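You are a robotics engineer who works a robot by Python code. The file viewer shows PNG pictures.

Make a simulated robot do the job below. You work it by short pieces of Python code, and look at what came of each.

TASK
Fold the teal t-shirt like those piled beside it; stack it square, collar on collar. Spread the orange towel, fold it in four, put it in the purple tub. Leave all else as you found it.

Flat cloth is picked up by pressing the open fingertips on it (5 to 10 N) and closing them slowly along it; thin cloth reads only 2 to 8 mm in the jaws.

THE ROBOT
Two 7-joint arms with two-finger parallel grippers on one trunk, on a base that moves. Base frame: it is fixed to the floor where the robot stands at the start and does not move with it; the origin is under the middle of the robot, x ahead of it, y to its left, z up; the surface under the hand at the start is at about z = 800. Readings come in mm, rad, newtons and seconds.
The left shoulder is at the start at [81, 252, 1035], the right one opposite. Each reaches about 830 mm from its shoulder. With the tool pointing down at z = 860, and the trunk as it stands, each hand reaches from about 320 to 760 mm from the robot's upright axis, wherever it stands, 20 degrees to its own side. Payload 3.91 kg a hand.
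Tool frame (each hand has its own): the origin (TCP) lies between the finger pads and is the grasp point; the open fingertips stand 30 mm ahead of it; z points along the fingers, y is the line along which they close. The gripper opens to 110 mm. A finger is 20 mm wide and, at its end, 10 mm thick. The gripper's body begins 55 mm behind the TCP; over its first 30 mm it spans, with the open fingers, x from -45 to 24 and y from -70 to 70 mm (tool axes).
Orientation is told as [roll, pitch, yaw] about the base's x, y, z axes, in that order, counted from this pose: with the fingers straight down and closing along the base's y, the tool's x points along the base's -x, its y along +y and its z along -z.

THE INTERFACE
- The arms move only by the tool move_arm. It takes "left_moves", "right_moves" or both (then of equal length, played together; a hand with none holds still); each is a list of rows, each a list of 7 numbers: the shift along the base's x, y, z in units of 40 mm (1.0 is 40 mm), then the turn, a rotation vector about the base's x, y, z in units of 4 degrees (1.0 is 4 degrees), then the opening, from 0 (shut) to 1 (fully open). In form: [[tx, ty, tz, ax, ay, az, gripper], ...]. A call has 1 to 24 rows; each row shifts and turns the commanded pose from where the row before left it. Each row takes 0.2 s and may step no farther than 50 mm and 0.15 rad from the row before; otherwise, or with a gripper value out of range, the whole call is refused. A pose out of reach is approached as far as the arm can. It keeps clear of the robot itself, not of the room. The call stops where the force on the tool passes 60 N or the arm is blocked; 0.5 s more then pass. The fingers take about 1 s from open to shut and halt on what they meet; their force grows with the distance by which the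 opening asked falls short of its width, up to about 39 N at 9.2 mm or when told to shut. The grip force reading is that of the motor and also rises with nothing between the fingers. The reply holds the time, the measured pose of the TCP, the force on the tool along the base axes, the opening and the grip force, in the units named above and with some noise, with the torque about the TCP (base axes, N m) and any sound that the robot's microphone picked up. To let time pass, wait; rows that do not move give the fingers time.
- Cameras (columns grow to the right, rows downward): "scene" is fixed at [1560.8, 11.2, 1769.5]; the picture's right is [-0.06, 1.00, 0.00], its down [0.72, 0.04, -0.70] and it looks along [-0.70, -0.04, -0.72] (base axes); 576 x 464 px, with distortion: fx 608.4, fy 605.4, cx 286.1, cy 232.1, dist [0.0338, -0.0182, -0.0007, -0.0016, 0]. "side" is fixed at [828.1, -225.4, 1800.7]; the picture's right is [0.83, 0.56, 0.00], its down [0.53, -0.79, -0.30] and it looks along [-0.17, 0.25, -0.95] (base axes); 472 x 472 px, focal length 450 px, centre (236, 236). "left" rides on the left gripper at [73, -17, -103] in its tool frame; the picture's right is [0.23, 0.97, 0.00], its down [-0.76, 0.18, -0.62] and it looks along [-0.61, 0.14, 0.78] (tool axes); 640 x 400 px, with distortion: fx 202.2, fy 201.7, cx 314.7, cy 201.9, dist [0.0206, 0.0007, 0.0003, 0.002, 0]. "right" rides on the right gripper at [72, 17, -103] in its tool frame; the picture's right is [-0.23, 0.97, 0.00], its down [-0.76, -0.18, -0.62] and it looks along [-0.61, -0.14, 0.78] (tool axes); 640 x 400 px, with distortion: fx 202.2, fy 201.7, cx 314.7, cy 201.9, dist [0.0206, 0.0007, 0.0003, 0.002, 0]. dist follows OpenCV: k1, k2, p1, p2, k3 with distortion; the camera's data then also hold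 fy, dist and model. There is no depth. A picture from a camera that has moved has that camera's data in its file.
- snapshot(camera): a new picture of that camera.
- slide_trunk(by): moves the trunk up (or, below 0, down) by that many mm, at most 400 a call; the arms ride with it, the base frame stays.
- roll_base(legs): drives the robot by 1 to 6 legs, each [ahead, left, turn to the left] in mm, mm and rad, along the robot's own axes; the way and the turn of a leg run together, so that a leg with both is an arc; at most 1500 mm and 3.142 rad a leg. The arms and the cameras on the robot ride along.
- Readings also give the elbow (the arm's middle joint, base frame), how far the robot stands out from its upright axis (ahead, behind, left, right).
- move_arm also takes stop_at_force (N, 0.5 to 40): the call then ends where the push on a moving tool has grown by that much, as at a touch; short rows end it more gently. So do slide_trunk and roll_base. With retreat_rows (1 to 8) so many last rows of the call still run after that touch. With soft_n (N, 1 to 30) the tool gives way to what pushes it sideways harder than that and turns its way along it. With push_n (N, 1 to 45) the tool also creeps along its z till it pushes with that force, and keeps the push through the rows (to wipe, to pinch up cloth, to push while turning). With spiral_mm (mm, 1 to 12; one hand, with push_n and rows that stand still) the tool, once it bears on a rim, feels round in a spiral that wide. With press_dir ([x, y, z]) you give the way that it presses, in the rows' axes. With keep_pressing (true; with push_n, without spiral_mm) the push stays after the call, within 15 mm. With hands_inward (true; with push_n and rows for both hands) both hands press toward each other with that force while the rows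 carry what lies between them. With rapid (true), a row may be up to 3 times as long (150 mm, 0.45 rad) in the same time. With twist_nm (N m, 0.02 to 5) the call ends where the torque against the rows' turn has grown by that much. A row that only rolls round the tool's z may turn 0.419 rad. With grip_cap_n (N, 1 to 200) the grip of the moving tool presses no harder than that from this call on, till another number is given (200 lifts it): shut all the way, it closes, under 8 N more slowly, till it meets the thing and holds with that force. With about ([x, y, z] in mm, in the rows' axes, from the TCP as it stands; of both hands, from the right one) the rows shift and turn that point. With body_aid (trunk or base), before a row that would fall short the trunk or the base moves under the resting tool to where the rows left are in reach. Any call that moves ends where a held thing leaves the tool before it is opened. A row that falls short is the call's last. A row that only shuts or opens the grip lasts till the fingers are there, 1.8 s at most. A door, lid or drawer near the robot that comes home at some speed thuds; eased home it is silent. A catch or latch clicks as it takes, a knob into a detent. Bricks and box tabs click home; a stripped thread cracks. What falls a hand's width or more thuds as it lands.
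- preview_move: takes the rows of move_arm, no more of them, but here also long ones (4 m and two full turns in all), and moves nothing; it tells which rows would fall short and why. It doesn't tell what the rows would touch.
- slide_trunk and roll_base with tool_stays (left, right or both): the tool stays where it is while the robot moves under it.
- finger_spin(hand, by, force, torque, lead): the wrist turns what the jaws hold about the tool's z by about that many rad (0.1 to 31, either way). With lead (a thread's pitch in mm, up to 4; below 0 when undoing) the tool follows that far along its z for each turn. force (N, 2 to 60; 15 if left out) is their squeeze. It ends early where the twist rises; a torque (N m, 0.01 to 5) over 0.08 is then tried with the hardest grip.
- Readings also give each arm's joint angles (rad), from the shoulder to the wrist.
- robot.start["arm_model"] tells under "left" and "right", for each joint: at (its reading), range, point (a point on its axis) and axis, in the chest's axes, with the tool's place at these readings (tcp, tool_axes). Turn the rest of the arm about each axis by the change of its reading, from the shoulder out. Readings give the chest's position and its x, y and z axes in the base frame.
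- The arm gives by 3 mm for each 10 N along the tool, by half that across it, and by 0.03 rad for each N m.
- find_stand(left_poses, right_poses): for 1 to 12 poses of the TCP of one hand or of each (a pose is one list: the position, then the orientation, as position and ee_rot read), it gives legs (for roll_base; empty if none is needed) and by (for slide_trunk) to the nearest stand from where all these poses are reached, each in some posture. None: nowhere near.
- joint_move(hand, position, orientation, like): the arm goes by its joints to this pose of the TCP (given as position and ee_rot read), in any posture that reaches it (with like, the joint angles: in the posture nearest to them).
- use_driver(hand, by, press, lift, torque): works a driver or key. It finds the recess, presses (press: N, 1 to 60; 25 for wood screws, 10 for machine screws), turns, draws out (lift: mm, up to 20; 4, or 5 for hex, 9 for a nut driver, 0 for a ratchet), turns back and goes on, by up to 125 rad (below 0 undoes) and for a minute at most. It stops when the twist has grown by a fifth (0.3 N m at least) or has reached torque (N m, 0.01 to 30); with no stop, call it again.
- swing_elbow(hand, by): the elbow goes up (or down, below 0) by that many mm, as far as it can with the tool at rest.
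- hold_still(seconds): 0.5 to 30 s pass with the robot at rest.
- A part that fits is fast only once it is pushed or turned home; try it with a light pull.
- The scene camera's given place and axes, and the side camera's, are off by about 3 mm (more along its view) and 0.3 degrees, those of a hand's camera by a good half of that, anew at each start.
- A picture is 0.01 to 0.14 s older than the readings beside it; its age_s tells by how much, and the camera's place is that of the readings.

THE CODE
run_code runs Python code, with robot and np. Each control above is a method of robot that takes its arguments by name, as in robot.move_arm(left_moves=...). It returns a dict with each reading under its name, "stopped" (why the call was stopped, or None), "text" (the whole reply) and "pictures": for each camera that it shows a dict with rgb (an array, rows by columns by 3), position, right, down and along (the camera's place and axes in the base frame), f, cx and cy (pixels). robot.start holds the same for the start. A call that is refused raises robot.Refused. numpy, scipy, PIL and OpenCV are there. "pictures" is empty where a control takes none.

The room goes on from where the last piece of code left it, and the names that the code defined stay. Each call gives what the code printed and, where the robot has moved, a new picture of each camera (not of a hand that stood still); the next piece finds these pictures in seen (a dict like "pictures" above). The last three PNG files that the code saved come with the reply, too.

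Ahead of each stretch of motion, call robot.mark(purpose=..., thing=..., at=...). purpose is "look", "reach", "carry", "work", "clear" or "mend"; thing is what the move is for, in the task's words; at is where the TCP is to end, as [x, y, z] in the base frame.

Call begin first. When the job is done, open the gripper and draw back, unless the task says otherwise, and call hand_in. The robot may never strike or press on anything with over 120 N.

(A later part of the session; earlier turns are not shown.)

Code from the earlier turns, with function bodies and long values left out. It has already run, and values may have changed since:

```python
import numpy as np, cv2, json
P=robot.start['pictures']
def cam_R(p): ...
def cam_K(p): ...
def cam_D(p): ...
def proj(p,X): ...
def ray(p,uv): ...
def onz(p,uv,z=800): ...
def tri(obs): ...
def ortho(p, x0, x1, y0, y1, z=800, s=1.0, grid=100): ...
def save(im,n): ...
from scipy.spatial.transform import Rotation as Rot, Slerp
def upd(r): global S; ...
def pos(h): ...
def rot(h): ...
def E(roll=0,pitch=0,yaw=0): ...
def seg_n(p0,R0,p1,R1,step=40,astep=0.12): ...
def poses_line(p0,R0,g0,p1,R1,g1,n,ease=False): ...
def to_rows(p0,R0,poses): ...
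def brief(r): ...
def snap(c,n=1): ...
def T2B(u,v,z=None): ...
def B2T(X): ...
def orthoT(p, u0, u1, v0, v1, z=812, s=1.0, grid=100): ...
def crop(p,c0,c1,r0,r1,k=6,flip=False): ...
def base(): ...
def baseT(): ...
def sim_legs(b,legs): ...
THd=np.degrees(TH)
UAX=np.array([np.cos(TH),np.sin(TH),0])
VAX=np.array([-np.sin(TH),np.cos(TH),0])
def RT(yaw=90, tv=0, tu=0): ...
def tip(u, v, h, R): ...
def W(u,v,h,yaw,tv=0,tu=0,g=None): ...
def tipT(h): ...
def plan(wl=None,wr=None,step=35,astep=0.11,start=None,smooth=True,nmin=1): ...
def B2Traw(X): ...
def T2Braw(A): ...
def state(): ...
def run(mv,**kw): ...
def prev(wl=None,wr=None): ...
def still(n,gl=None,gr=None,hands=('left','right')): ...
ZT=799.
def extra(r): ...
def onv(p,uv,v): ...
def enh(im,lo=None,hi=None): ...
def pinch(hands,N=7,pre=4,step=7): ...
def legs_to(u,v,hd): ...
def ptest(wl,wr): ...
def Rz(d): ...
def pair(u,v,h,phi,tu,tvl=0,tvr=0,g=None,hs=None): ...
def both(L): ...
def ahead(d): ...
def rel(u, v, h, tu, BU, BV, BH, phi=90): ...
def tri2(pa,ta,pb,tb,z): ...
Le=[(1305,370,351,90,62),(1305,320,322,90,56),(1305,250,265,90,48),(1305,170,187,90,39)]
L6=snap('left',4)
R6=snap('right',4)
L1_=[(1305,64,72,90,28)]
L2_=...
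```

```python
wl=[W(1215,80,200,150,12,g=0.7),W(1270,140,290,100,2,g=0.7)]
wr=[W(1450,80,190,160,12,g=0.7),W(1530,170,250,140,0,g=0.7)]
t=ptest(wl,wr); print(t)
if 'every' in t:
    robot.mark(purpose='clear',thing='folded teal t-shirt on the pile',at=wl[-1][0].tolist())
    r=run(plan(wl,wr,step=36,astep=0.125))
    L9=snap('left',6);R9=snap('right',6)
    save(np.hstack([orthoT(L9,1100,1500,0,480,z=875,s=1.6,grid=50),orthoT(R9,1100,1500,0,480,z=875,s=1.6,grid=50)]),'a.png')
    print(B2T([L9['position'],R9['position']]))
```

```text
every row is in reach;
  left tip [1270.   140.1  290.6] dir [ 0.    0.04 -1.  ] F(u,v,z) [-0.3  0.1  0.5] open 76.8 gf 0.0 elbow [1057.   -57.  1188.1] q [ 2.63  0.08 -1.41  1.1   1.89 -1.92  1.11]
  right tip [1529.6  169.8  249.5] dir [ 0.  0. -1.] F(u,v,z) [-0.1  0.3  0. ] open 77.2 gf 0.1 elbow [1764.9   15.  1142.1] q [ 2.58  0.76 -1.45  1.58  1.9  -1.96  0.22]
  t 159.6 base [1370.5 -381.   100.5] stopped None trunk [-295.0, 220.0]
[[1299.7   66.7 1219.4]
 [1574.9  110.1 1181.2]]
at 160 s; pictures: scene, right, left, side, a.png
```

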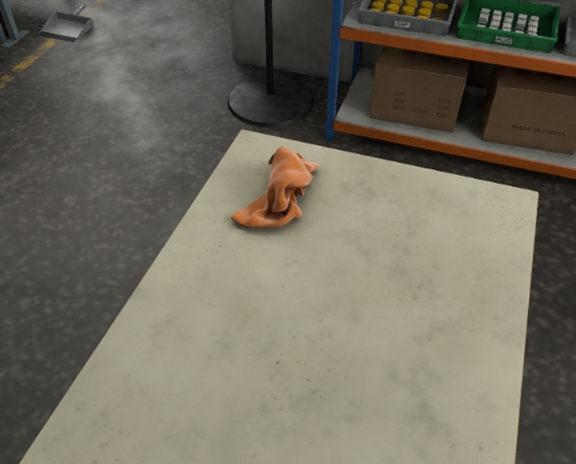

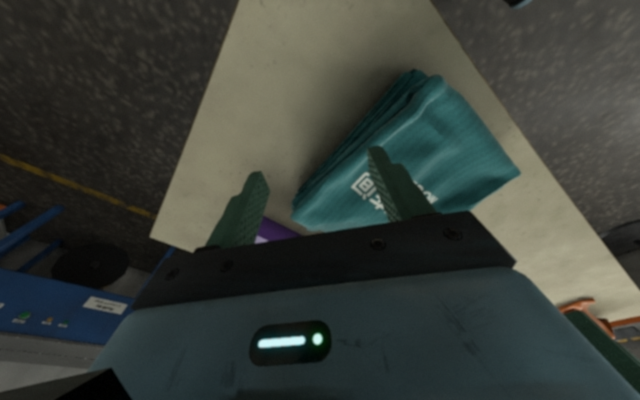

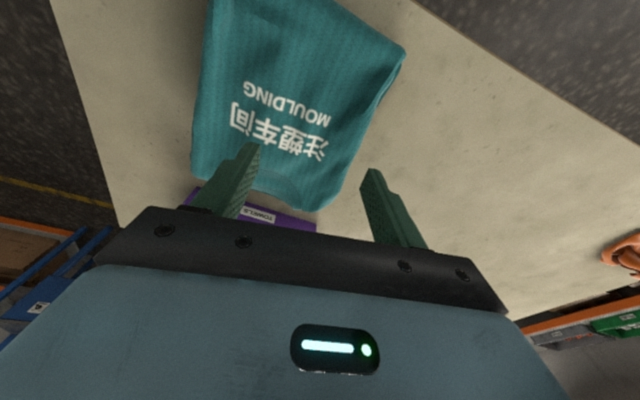

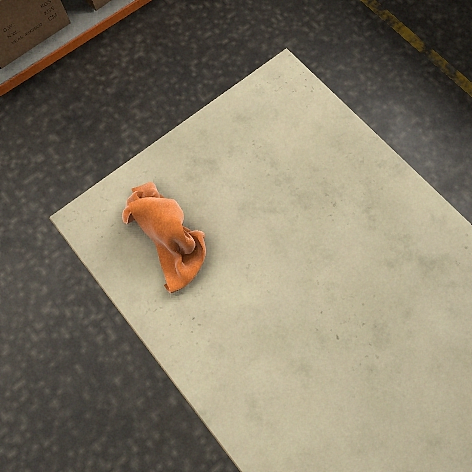

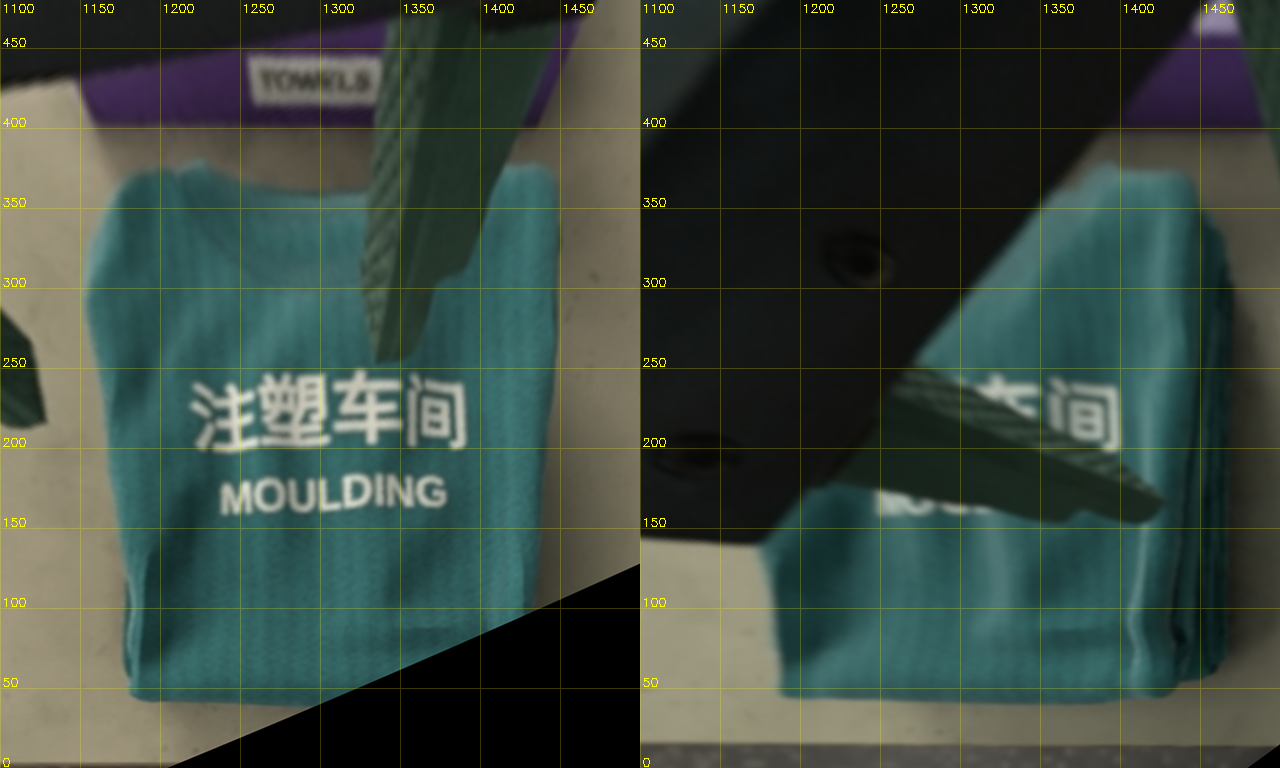

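```python
SD=snap('side',12);SC=snap('scene',12)
save(np.hstack([crop(SD,112,218,172,302,7),cv2.resize(crop(SC,222,328,135,240,7),(742,735))[:, :].copy().repeat(1,0)[:735].tolist() and np.pad(crop(SC,222,328,135,240,7),((0,175),(0,0),(0,0)))]),'a.png')
save(crop(P['left'],60,260,0,190,5,True),'b.png')
save(crop(P['right'],350,610,0,180,4,True),'c.png')
```

```text
at 160 s; pictures: a.png, b.png, c.png
```

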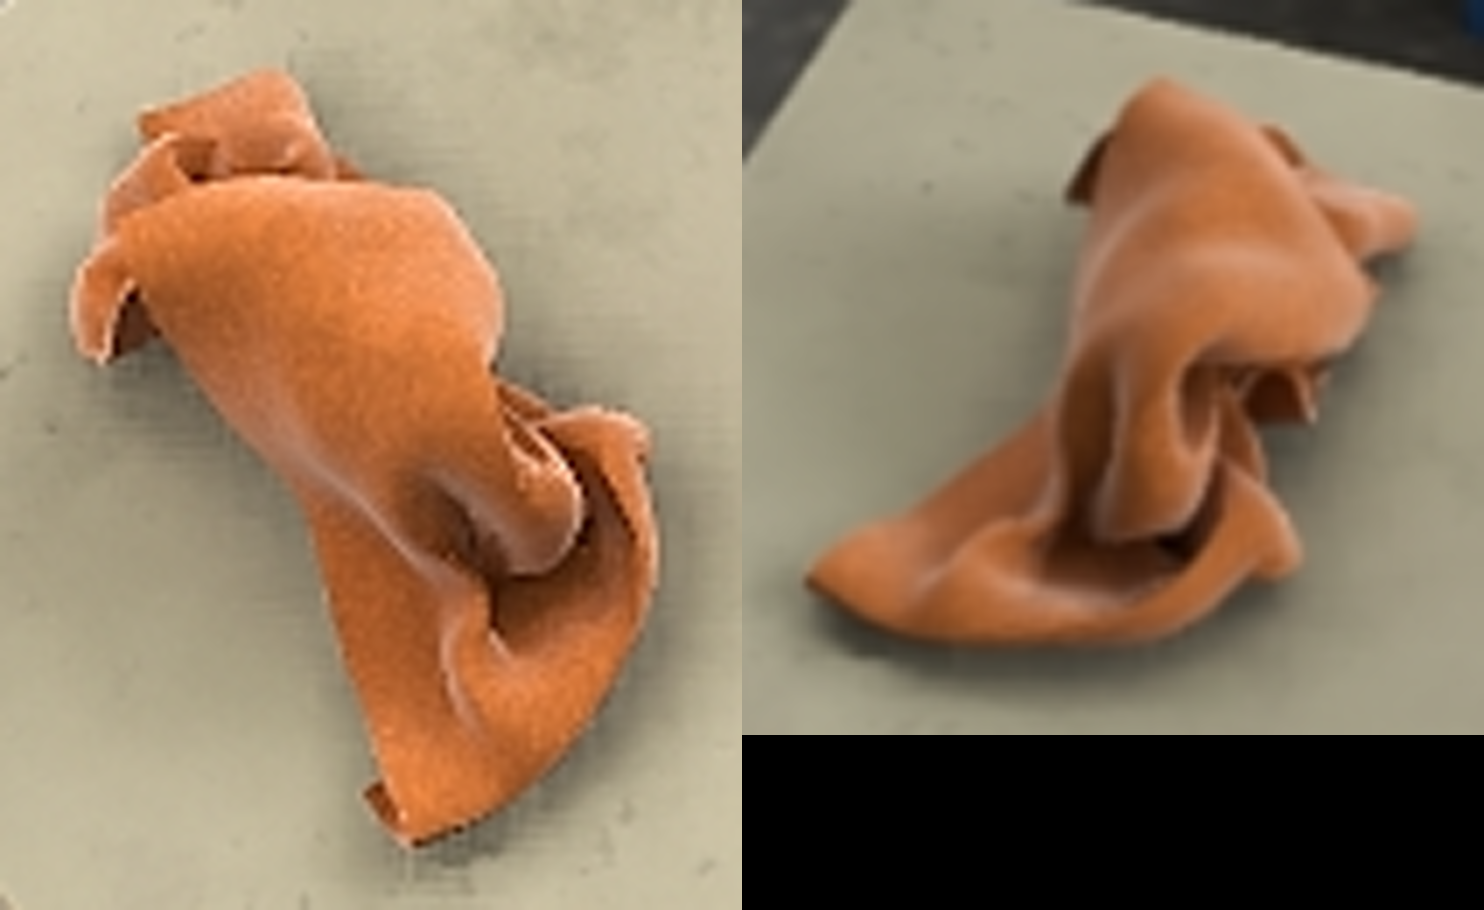

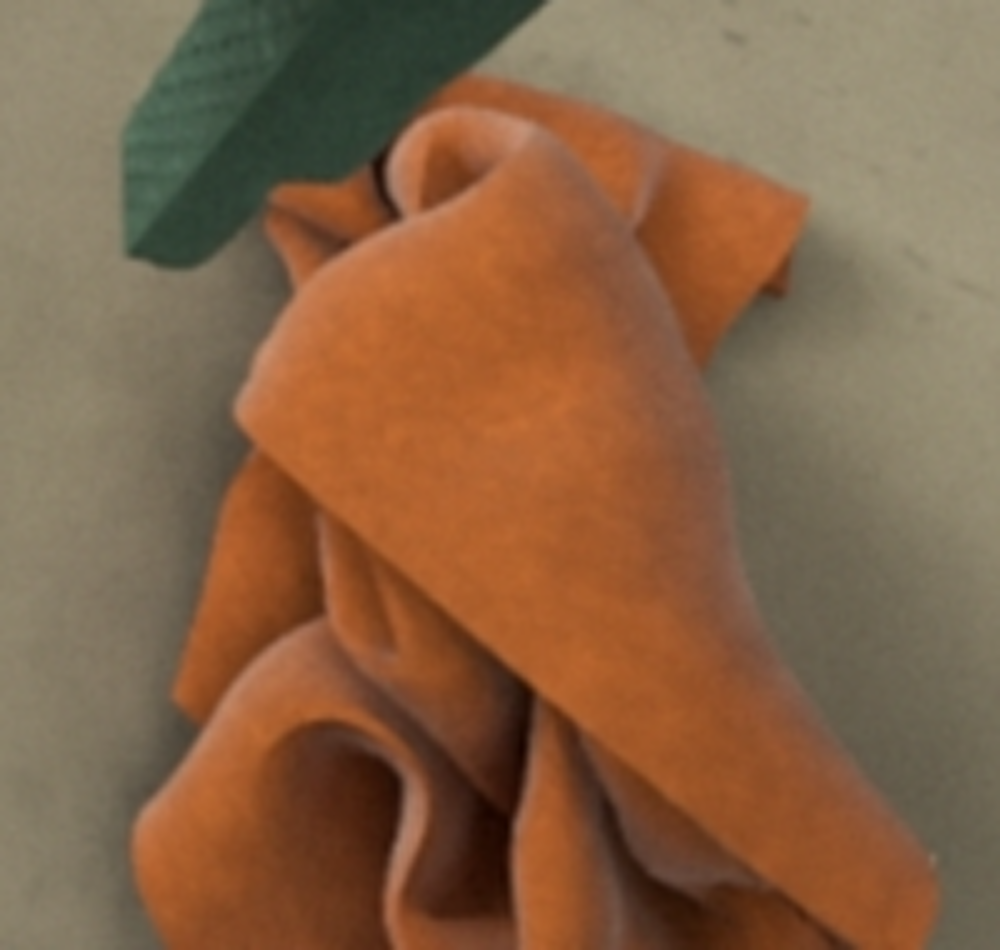

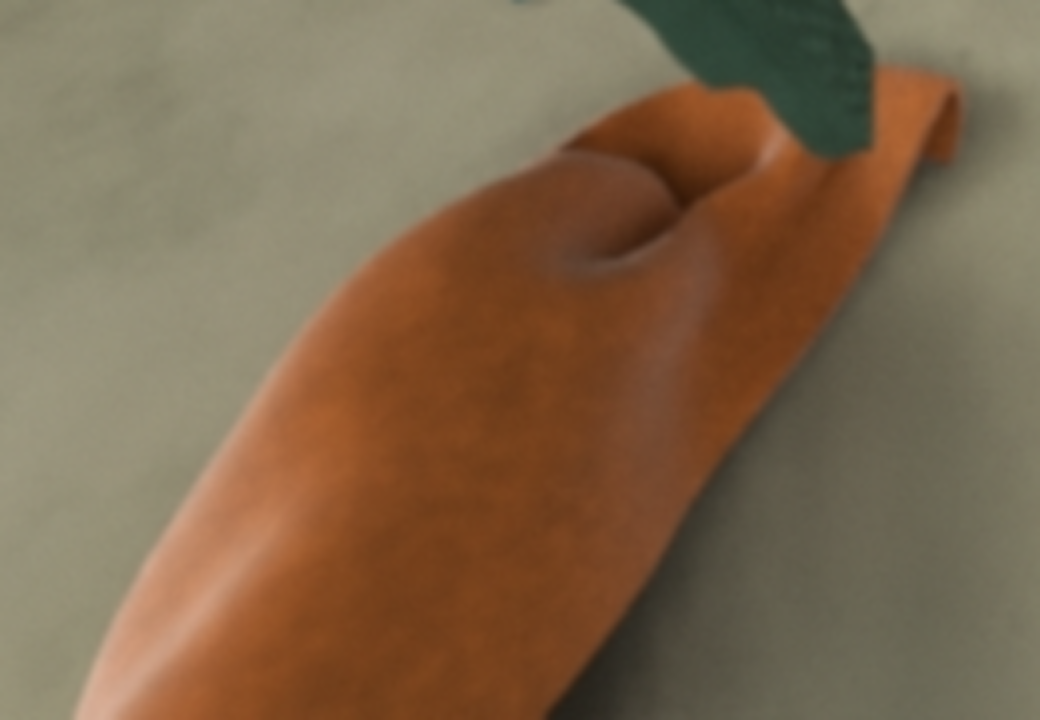

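```python
save(enh(crop(R9,280,540,50,250,4,True),5,150),'a.png')
save(enh(crop(L9,170,430,0,240,4,True),5,200),'b.png')
a=orthoT(L9,1100,1500,0,480,z=875,s=2,grid=0)
pile=np.array([(1172,51),(1439,51),(1439,368),(1380,389),(1305,372),(1240,389),(1172,366)])
cv2.polylines(a,[np.c_[(pile[:,0]-1100)*2,(480-pile[:,1])*2].astype(np.int32)],True,(255,255,0),1)
save(a,'c.png')
```

```text
at 160 s; pictures: a.png, b.png, c.png
```

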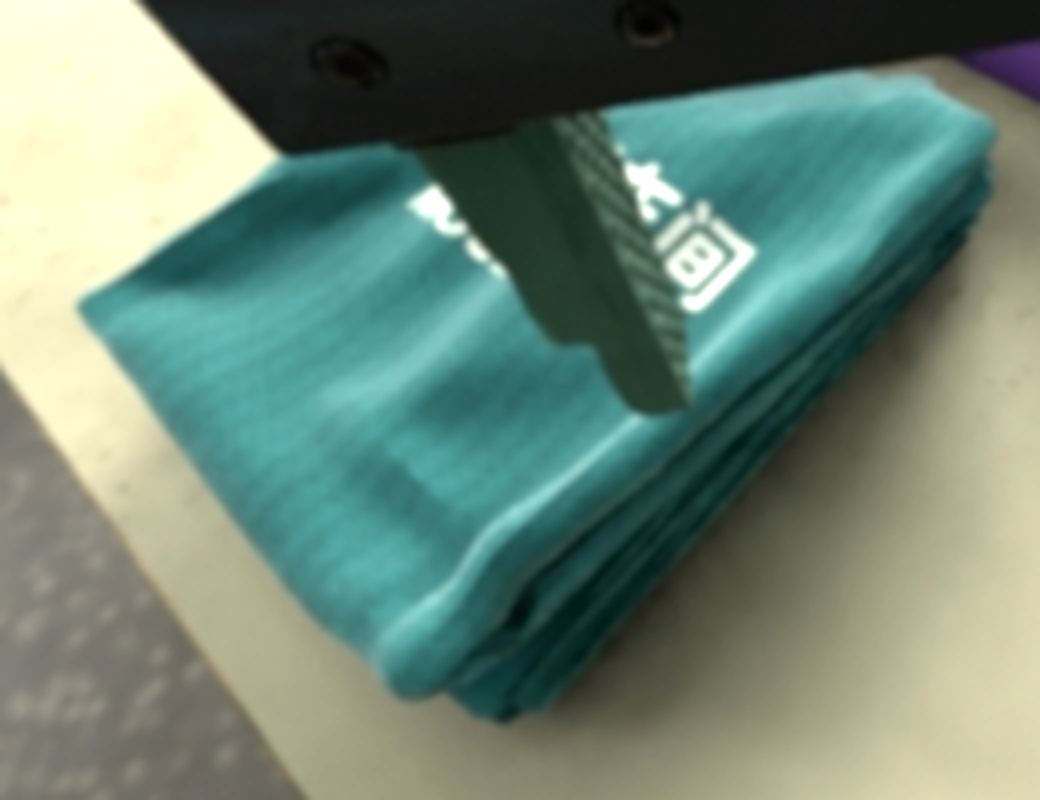

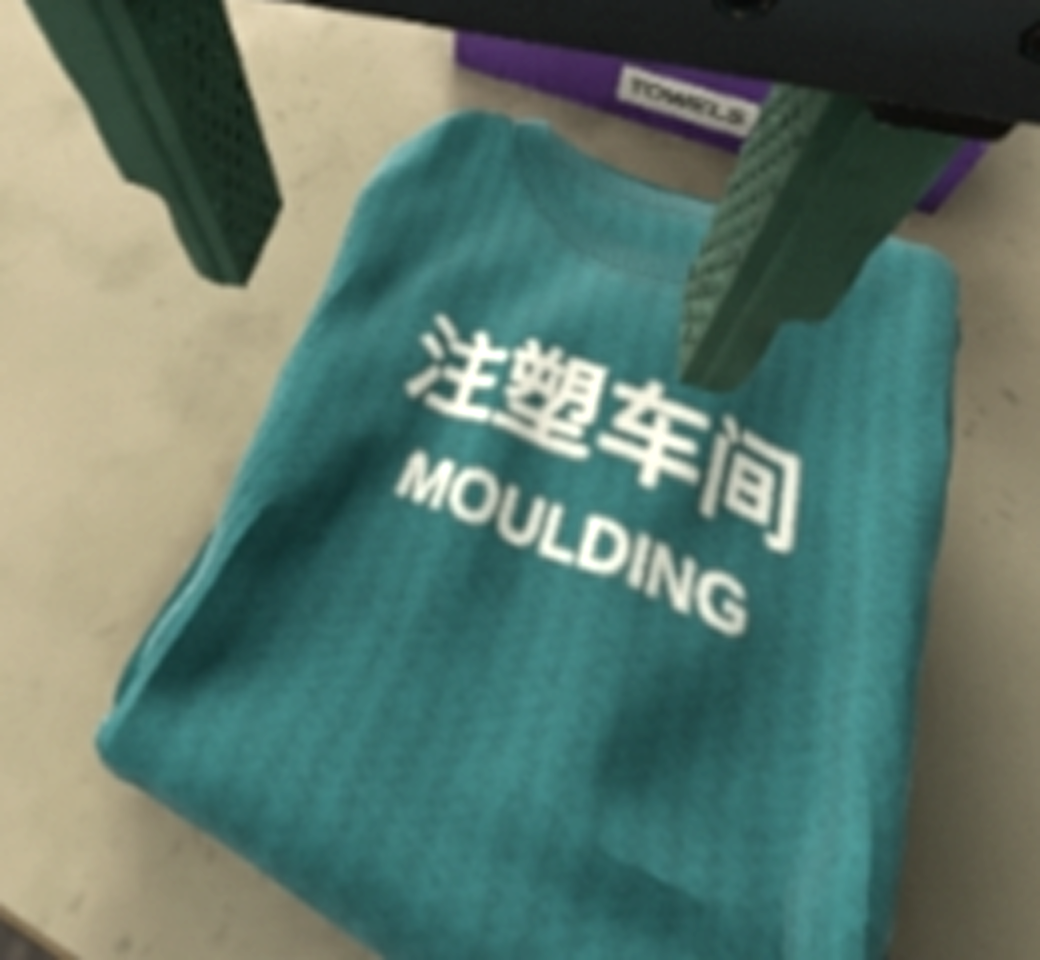

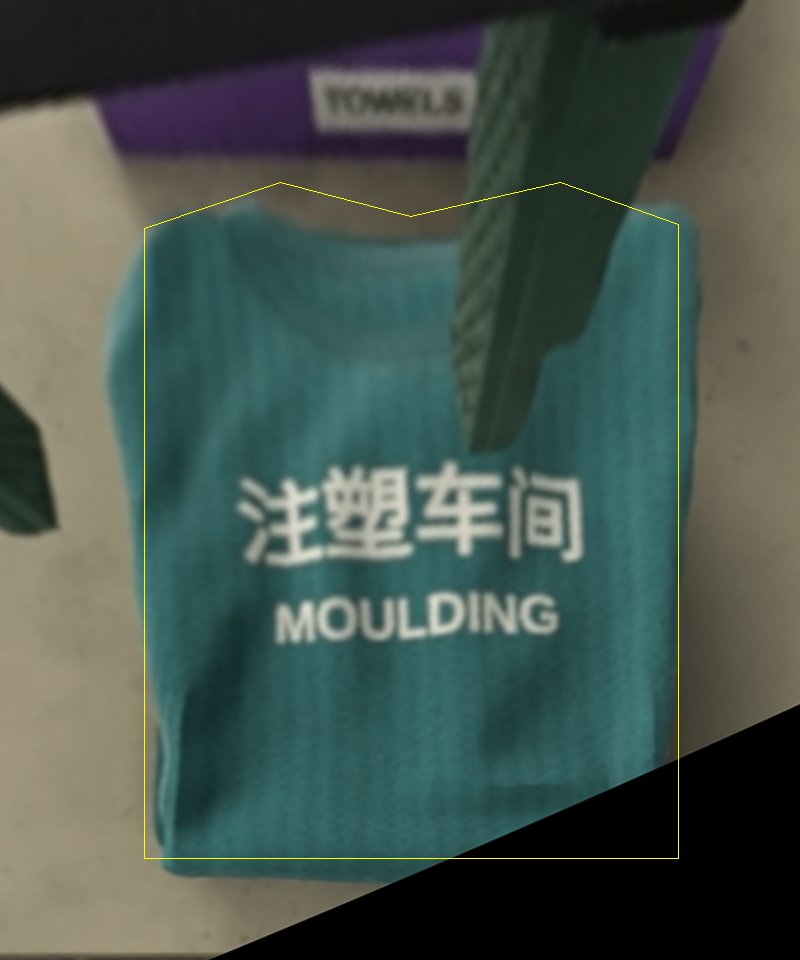

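```python
robot.mark(purpose='reach',thing='orange towel',at=T2B(300,110,850).tolist())
lg=legs_to(200,-370,90); sim_legs(base(),lg); print(lg)
r=upd(robot.roll_base(legs=lg)); extra(r); state()
La_=snap('left',8);Ra_=snap('right',8);SD2=snap('side',4);SC2=snap('scene',4)
print(B2T([La_['position'],Ra_['position']]))
```

```text
[ 200. -370.] 90.0
[[118.19892960793577, 1166.2160097624094, -0.18322036576821313]]
  left tip [192.1 157.9 290.6] dir [ 0.01  0.04 -1.  ] F(u,v,z) [ 0.  -0.1  0.4] open 76.8 gf 0.0 elbow [ -51.6    2.1 1188. ] q [ 2.63  0.08 -1.41  1.1   1.89 -1.92  1.1 ]
  right tip [452.3 141.6 249.2] dir [ 0.  0. -1.] F(u,v,z) [ 0.   0.2 -0.2] open 77.2 gf 0.0 elbow [ 657.7  -51.7 1142. ] q [ 2.58  0.76 -1.45  1.59  1.9  -1.96  0.22]
  t 170.1 base [ 199.9 -374.3   90.2] stopped None trunk [-294.0, 220.0]
[[ 208.1   80.4 1219.4]
 [ 486.3   75.  1181.1]]
at 170 s; pictures: scene, right, left, side
```

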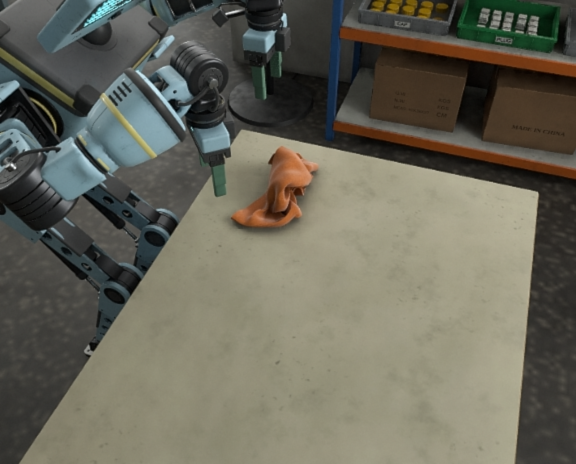

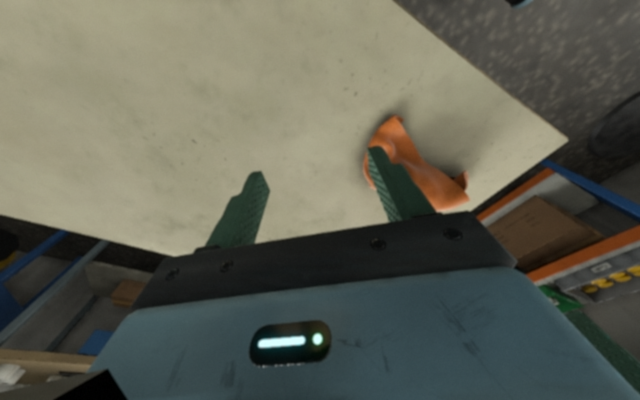

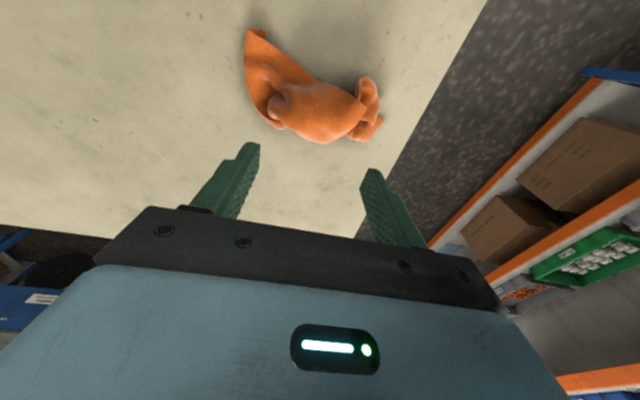

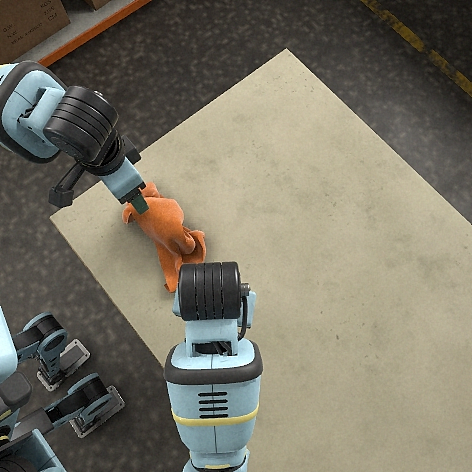

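```python
save(crop(La_,230,400,15,155,7,True),'a.png')
save(crop(Ra_,350,490,100,220,7,True),'b.png')
def T3(obs):
    X,e=tri(obs); t=B2T([X])[0]; t[2]-=ZT; return t.round(0),[x.tolist() for x in e]
sd=lambda c,r:(SD,np.array([112+c/7-.5,172+r/7-.5])); sc=lambda c,r:(SC,np.array([222+(c-742)/7-.5,135+r/7-.5]))
pl=lambda c,r:(P['left'],np.array([260-c/5-.5,190-r/5-.5])); pr=lambda c,r:(P['right'],np.array([610-c/4-.5,180-r/4-.5]))
print('C1 fold',T3([sd(410,843),sc(806,580),pl(808,200),pr(958,85)]))
print('C1 tip',T3([sd(363,797),pl(785,295),pr(950,165)]))
print('apex',T3([sd(122,225),sc(1160,78),pl(930,880)]))
print('edge end',T3([sd(430,192),pl(240,410)]))
```

```text
C1 fold (array([317., 105.,  17.]), [[-1.4, 0.8], [2.2, 2.3], [-6.7, -2.1], [2.5, 1.0]])
C1 tip (array([294., 105.,  -1.]), [[0.3, 0.8], [-1.5, -1.7], [1.8, 0.1]])
apex (array([128., 158.,  95.]), [[0.5, 0.5], [2.0, 1.4], [-14.8, -9.1]])
edge end (array([162., 247.,  50.]), [[1.5, -0.3], [-2.6, -2.6]])
at 170 s; pictures: a.png, b.png
```

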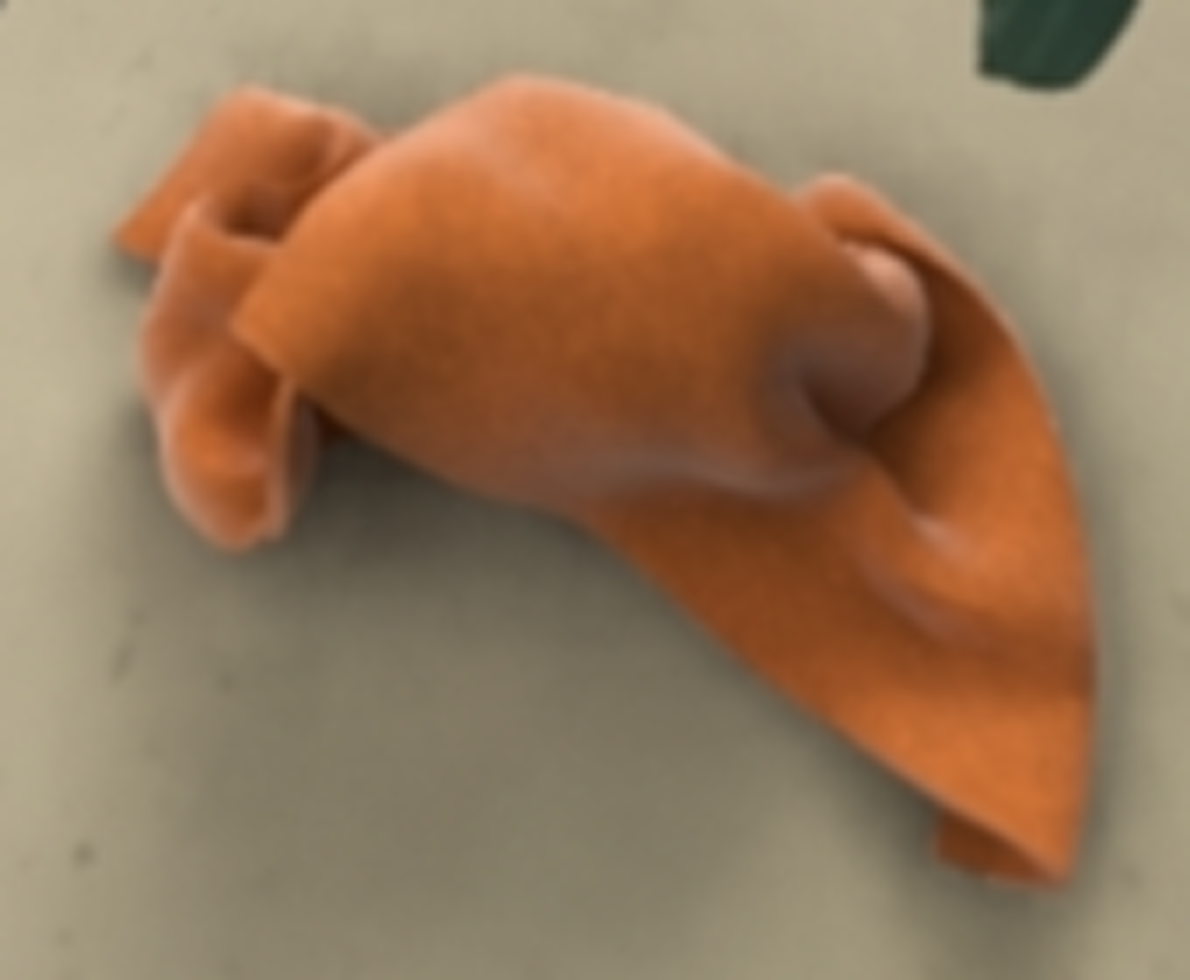

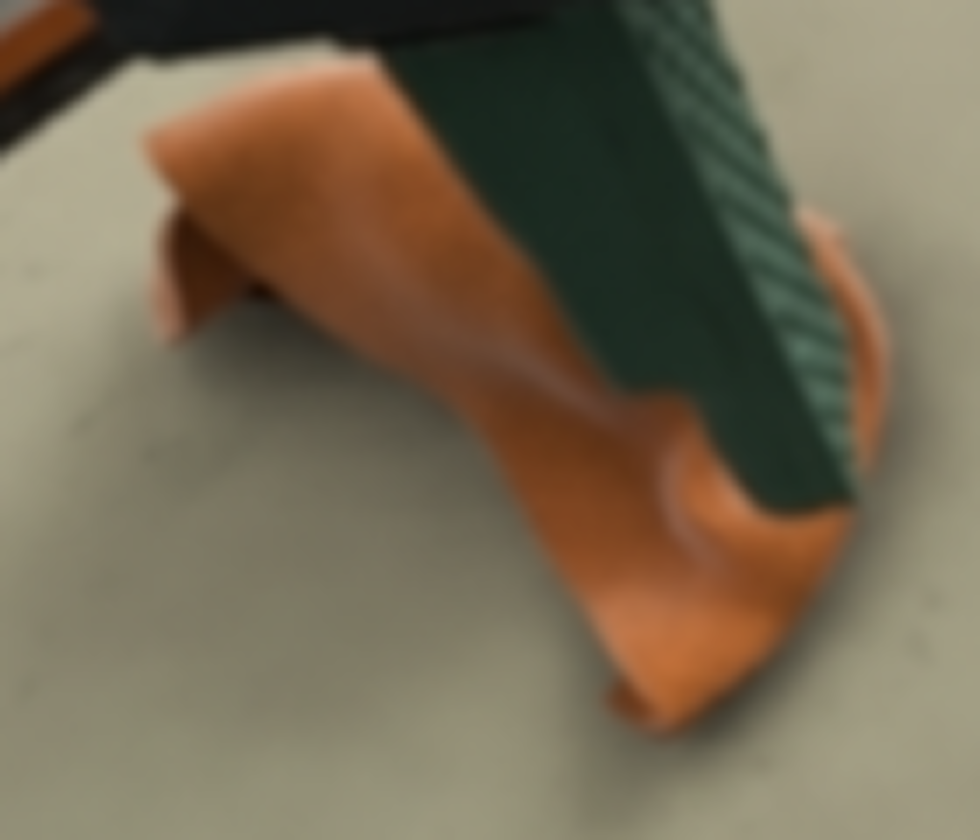

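```python
la=lambda c,r:(La_,np.array([400-c/7-.5,155-r/7-.5])); ra=lambda c,r:(Ra_,np.array([490-c/7-.5,220-r/7-.5]))
print('apex',T3([la(232,325),ra(143,140)]),T3([la(232,325),sd(122,225)]),T3([la(232,325),ra(143,140),sd(122,225),sc(1160,78)]))
print('C1 fold',T3([la(1065,885),ra(660,738)]),T3([la(1065,885),sd(410,843)]))
print('C1 tip',T3([la(940,860),ra(610,705)]))
print('low part',T3([la(245,550),ra(175,345)]),T3([la(245,550),sd(100,360)]))
print('far tip',T3([la(115,240),sd(140,120)]))
print('junction',T3([la(575,518),ra(465,415)]))
print('top',T3([la(520,75),sd(430,192)]))
```

```text
apex (array([111., 159.,  68.]), [[0.2, -0.6], [-0.4, 0.4]]) (array([109., 161.,  60.]), [[-0.2, -0.6], [0.1, -0.5]]) (array([120., 155.,  85.]), [[-2.5, -1.6], [3.7, 2.7], [-1.9, 0.5], [1.8, 2.5]])
C1 fold (array([316., 105.,   8.]), [[0.0, -1.6], [-0.7, 0.9]]) (array([316., 108.,  10.]), [[0.0, 0.5], [-0.2, 0.2]])
C1 tip (array([292., 105.,  -7.]), [[-0.0, -0.3], [-0.1, 0.2]])
low part (array([118., 125.,  12.]), [[-0.1, 0.1], [0.1, -0.1]]) (array([113., 128.,  -9.]), [[0.0, 0.8], [-0.3, 0.5]])
far tip (array([ 44., 194., -20.]), [[-0.3, -0.4], [-0.0, -0.4]])
junction (array([195., 151.,  -8.]), [[0.2, -0.8], [-0.4, 0.5]])
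top (array([157., 246.,  41.]), [[-0.1, -0.2], [0.0, -0.2]])
at 170 s; pictures: none, as the robot has not moved
```

```python
def RA(yaw,az,tilt):
    # yaw as in RT, fingers leaning by tilt toward table azimuth az
    d=np.cos(np.radians(az))*UAX+np.sin(np.radians(az))*VAX
    return Rot.from_rotvec(np.cross([0,0,-1.],d)*np.radians(tilt))*E(0,0,yaw+THd)
def WR(u,v,h,R,g=None,back=0): return (tip(u,v,h,R)-back*R.apply([0,0,-1]),R,g)
RL=RA(125,35,45); print(B2Traw([T2B(0,0,0)+RL.apply([0,0,-1])]))
wl=[WR(112,158,78,RL,0.45,back=150),WR(112,158,78,RL,0.4,back=55)]
wr=[W(360,125,150,105,0,-3,g=0.5),W(305,118,60,90,0,-6,g=48/110)]
t=ptest(wl+[WR(112,158,78,RL,0.4,back=-25)],wr+[W(305,118,3,90,0,-6)]); print(t)
if 'every' in t:
    robot.mark(purpose='reach',thing='orange towel, two neighbouring corners',at=tip(303,120,0,RT(90)).tolist())
    r=run(plan(wl,wr,step=34,astep=0.11))
    Lb=snap('left',6);Rb=snap('right',6)
    save(crop(Lb,160,480,0,240,4,True),'a.png'); save(crop(Rb,200,560,20,250,3,True),'b.png')
```

```text
[[ 0.57922797  0.40557979 -0.70710678]]
every row is in reach;
  left tip [ 80.4 135.8 116.5] dir [ 0.58  0.4  -0.71] F(u,v,z) [ 0.1 -0.3 -0.4] open 45.8 gf 0.1 elbow [-319.1  -91.6 1028.1] q [ 2.11  1.   -1.38  2.2   1.43 -0.95  1.86]
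  right tip [305.  118.   59.7] dir [-0.1  -0.   -0.99] F(u,v,z) [ 0.  -0.1 -0.2] open 48.2 gf 0.1 elbow [ 612.2   -2.2 1080. ] q [ 2.33  0.6  -1.65  1.87  1.74 -1.45  1.26]
  t 172.9 base [ 199.9 -374.2   90.2] stopped None trunk [-294.0, 220.0]
at 173 s; pictures: scene, right, left, side, a.png, b.png
```

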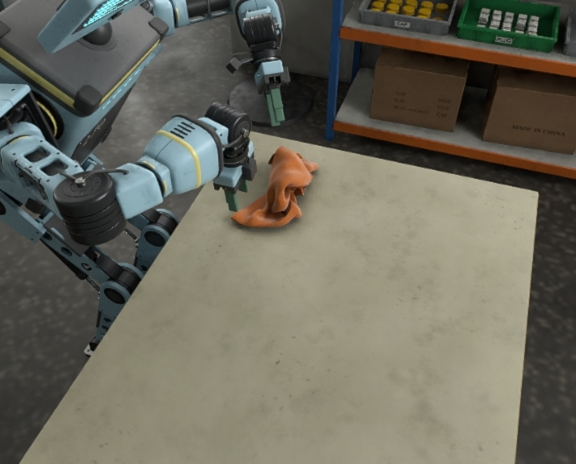

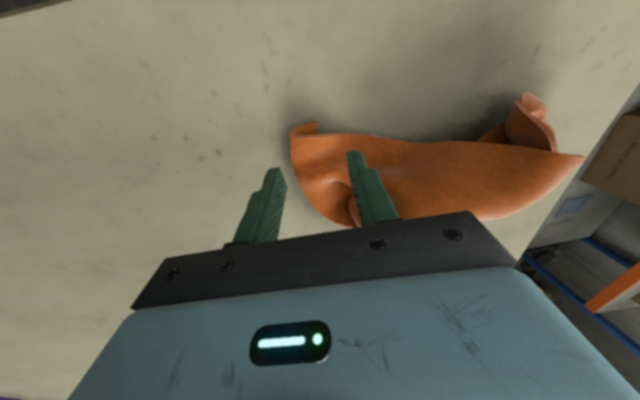

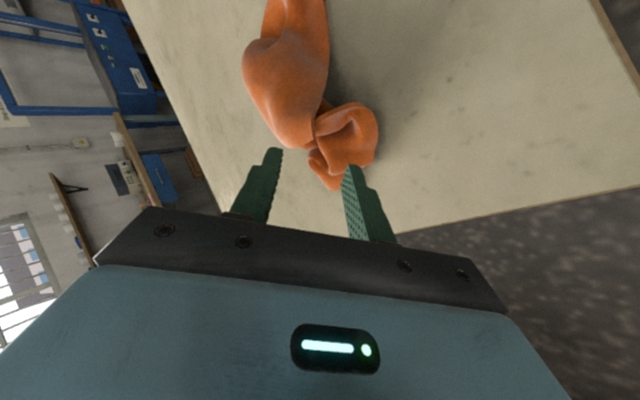

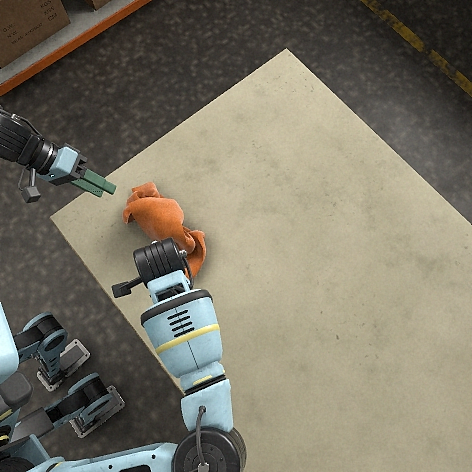

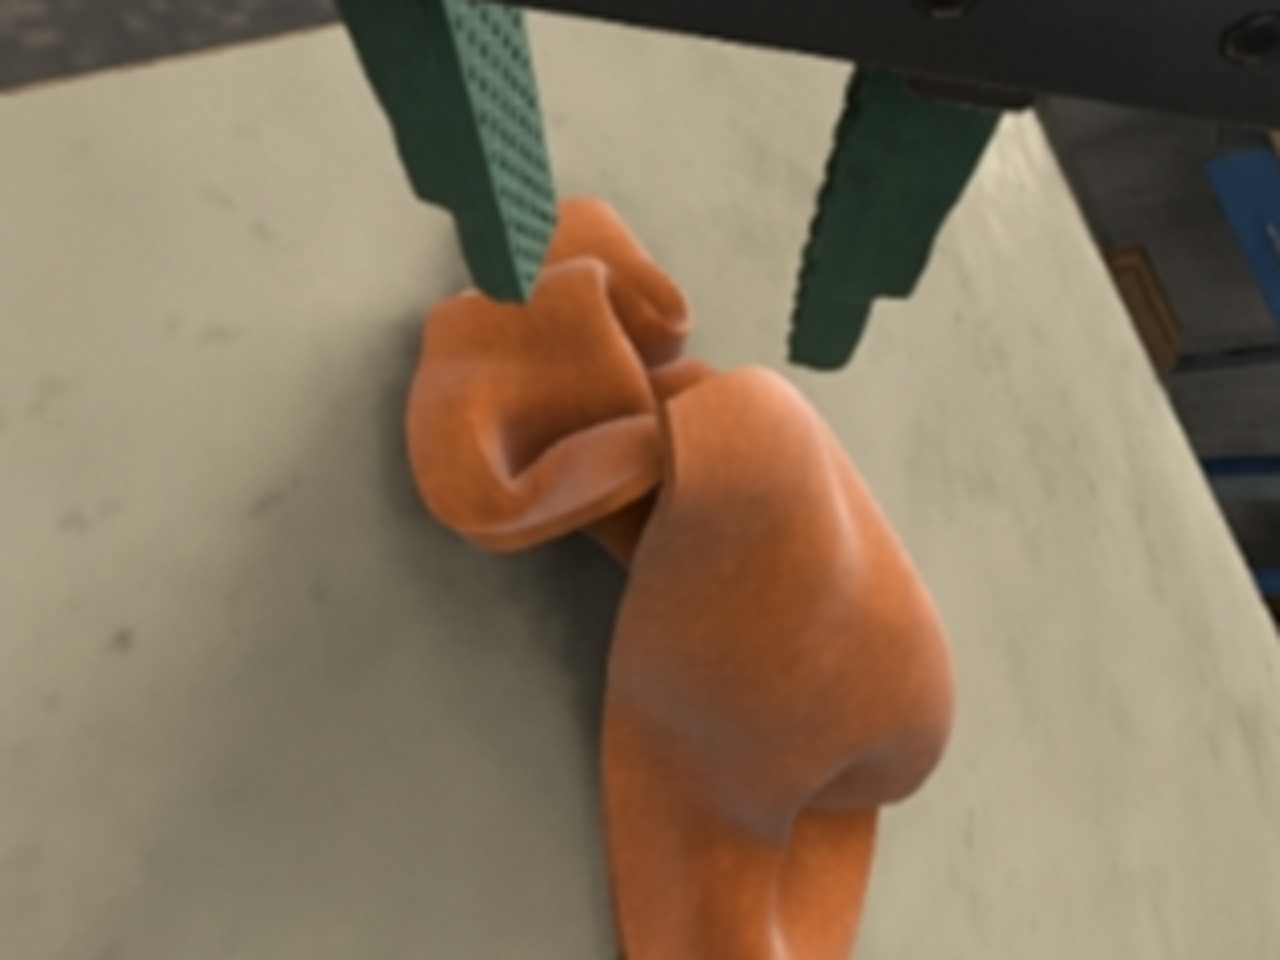

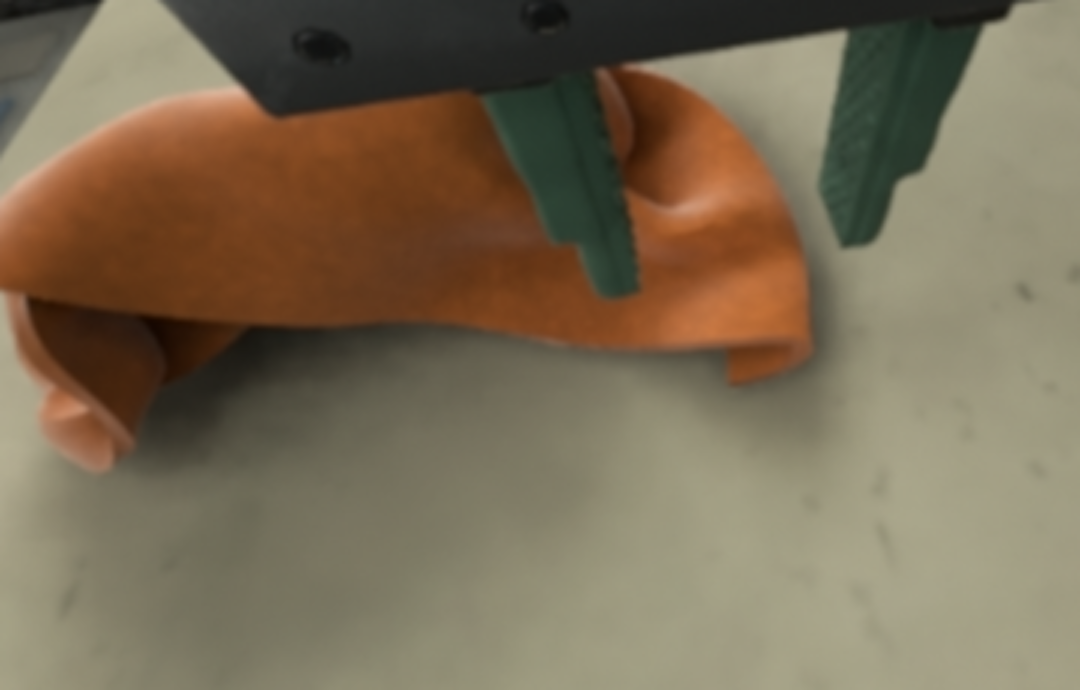

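```python
lb=lambda c,r:(Lb,np.array([480-c/4-.5,240-r/4-.5])); rb=lambda c,r:(Rb,np.array([560-c/3-.5,250-r/3-.5]))
save(crop(Rb,480,620,80,230,7,True),'a.png')
print('apex',T3([lb(666,403),la(232,325)]),T3([lb(666,403),(Rb,np.array([583,156.5]))]),T3([lb(666,403),la(232,325),(Rb,np.array([583,156.5]))]))
print('C1 tip',T3([rb(730,385),la(940,860)]),T3([rb(730,385),ra(610,705)]),B2T(onz(Rb,[rb(730,385)[1]],801)))
print('C1 fold',T3([rb(808,350),la(1065,885)]),T3([rb(808,350),ra(660,738)]))
# edges of the raised corner, as seen by two cameras
def curve3(pa,ca,pb,cb):
    cb=np.array(cb,float); t=np.linspace(0,len(cb)-1,400); cbd=np.c_[np.interp(t,range(len(cb)),cb[:,0]),np.interp(t,range(len(cb)),cb[:,1])]
    for uv in ca:
        best=min((tri([(pa,np.array(uv)),(pb,q)]) for q in cbd[::2]),key=lambda x:np.abs(x[1]).sum())
        tt=B2T([best[0]])[0];tt[2]-=ZT;print('  ',tt.round(0),np.abs(best[1]).sum().round(1))
curve3(La_,[la(*x)[1] for x in[(290,372),(350,430),(450,488),(575,518)]],Lb,[lb(*x)[1] for x in[(666,403),(672,470),(655,520),(625,590),(608,680),(603,780),(612,900),(620,958)]])
```

```text
apex (array([114., 157.,  80.]), [[-0.1, 0.2], [-0.1, -0.1]]) (array([116., 158.,  74.]), [[2.3, -1.2], [1.1, 3.2]]) (array([114., 158.,  75.]), [[2.7, 0.0], [-1.1, -0.3], [3.5, 2.9]])
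C1 tip (array([294., 106., -12.]), [[0.1, -0.1], [-0.1, 0.0]]) (array([294., 104.,  -5.]), [[0.3, 0.4], [0.0, -0.3]]) [[294.2 102.1 801. ]]
C1 fold (array([320., 108.,  -5.]), [[0.3, -0.4], [-0.3, 0.1]]) (array([319., 103.,  14.]), [[0.2, 0.2], [0.0, -0.2]])
   [129. 152.  76.] 0.0
   [144. 146.  62.] 0.1
   [166. 144.  40.] 0.4
   [196. 150.  10.] 0.0
at 173 s; pictures: a.png
```

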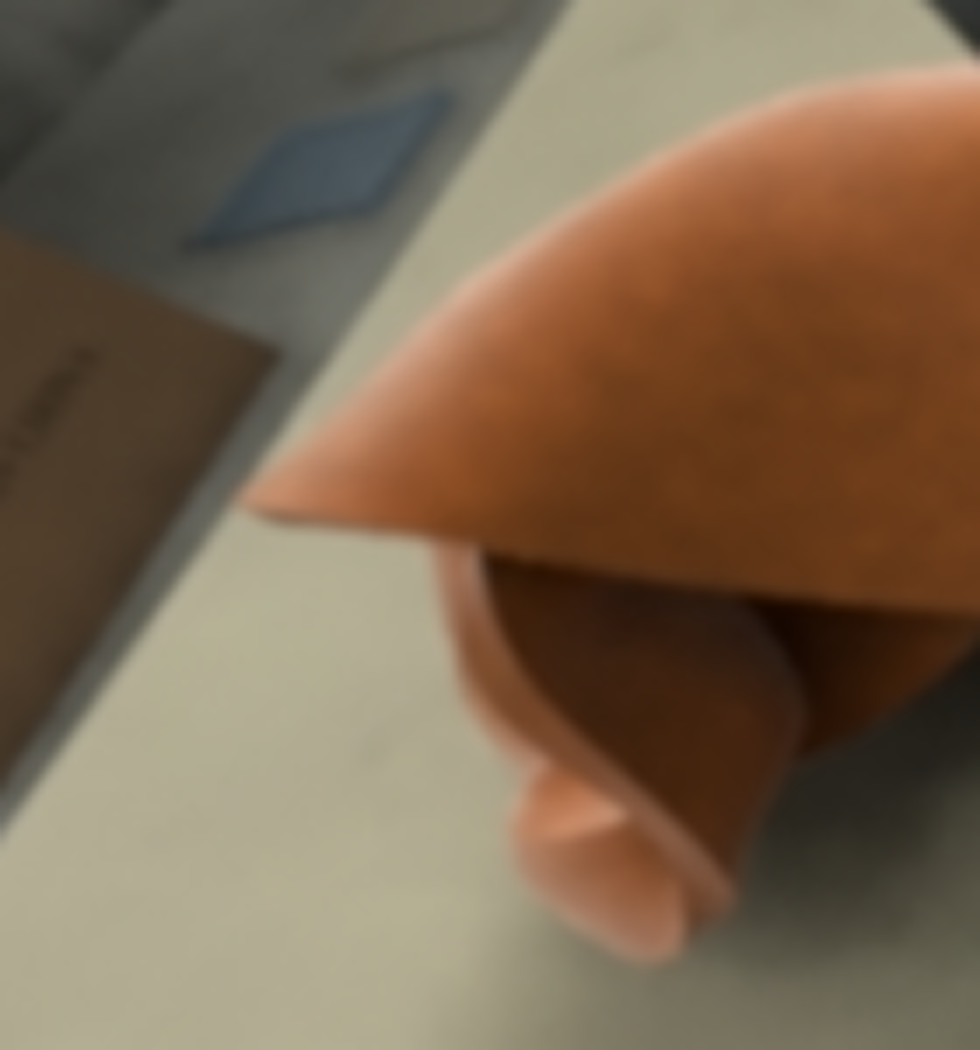

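```python
RL=RA(115,25,62)
wl=[WR(138,168,80,RL,44/110,back=55),WR(138,168,80,RL,44/110,back=0)]
wr=[W(304,118,35,90,0,-6),W(304,118,7,90,0,-6)]
t=ptest(wl,wr); print(t)
if 'every' in t:
    r=run(plan(wl,wr,step=16,astep=0.08))
    Lb=snap('left',4);Rb=snap('right',4)
    save(np.hstack([crop(Lb,220,420,60,240,3,True),crop(Rb,220,420,60,240,3,True)]),'a.png')
```

```text
every row is in reach;
  left tip [138.1 168.5  80. ] dir [ 0.8   0.37 -0.47] F(u,v,z) [ 0.1 -0.1 -0.1] open 45.8 gf 0.0 elbow [-300.4  -77.2  971.9] q [ 1.86  0.91 -1.37  2.05  1.44 -0.54  1.52]
  right tip [304.3 118.2   7. ] dir [-0.11  0.   -0.99] F(u,v,z) [ 0.  -0.4 -0.2] open 48.2 gf 0.1 elbow [ 611.7    0.5 1055. ] q [ 2.25  0.6  -1.7   1.88  1.64 -1.36  1.27]
  t 174.9 base [ 199.9 -374.2   90.2] stopped None trunk [-294.0, 220.0]
at 175 s; pictures: scene, right, left, side, a.png
```

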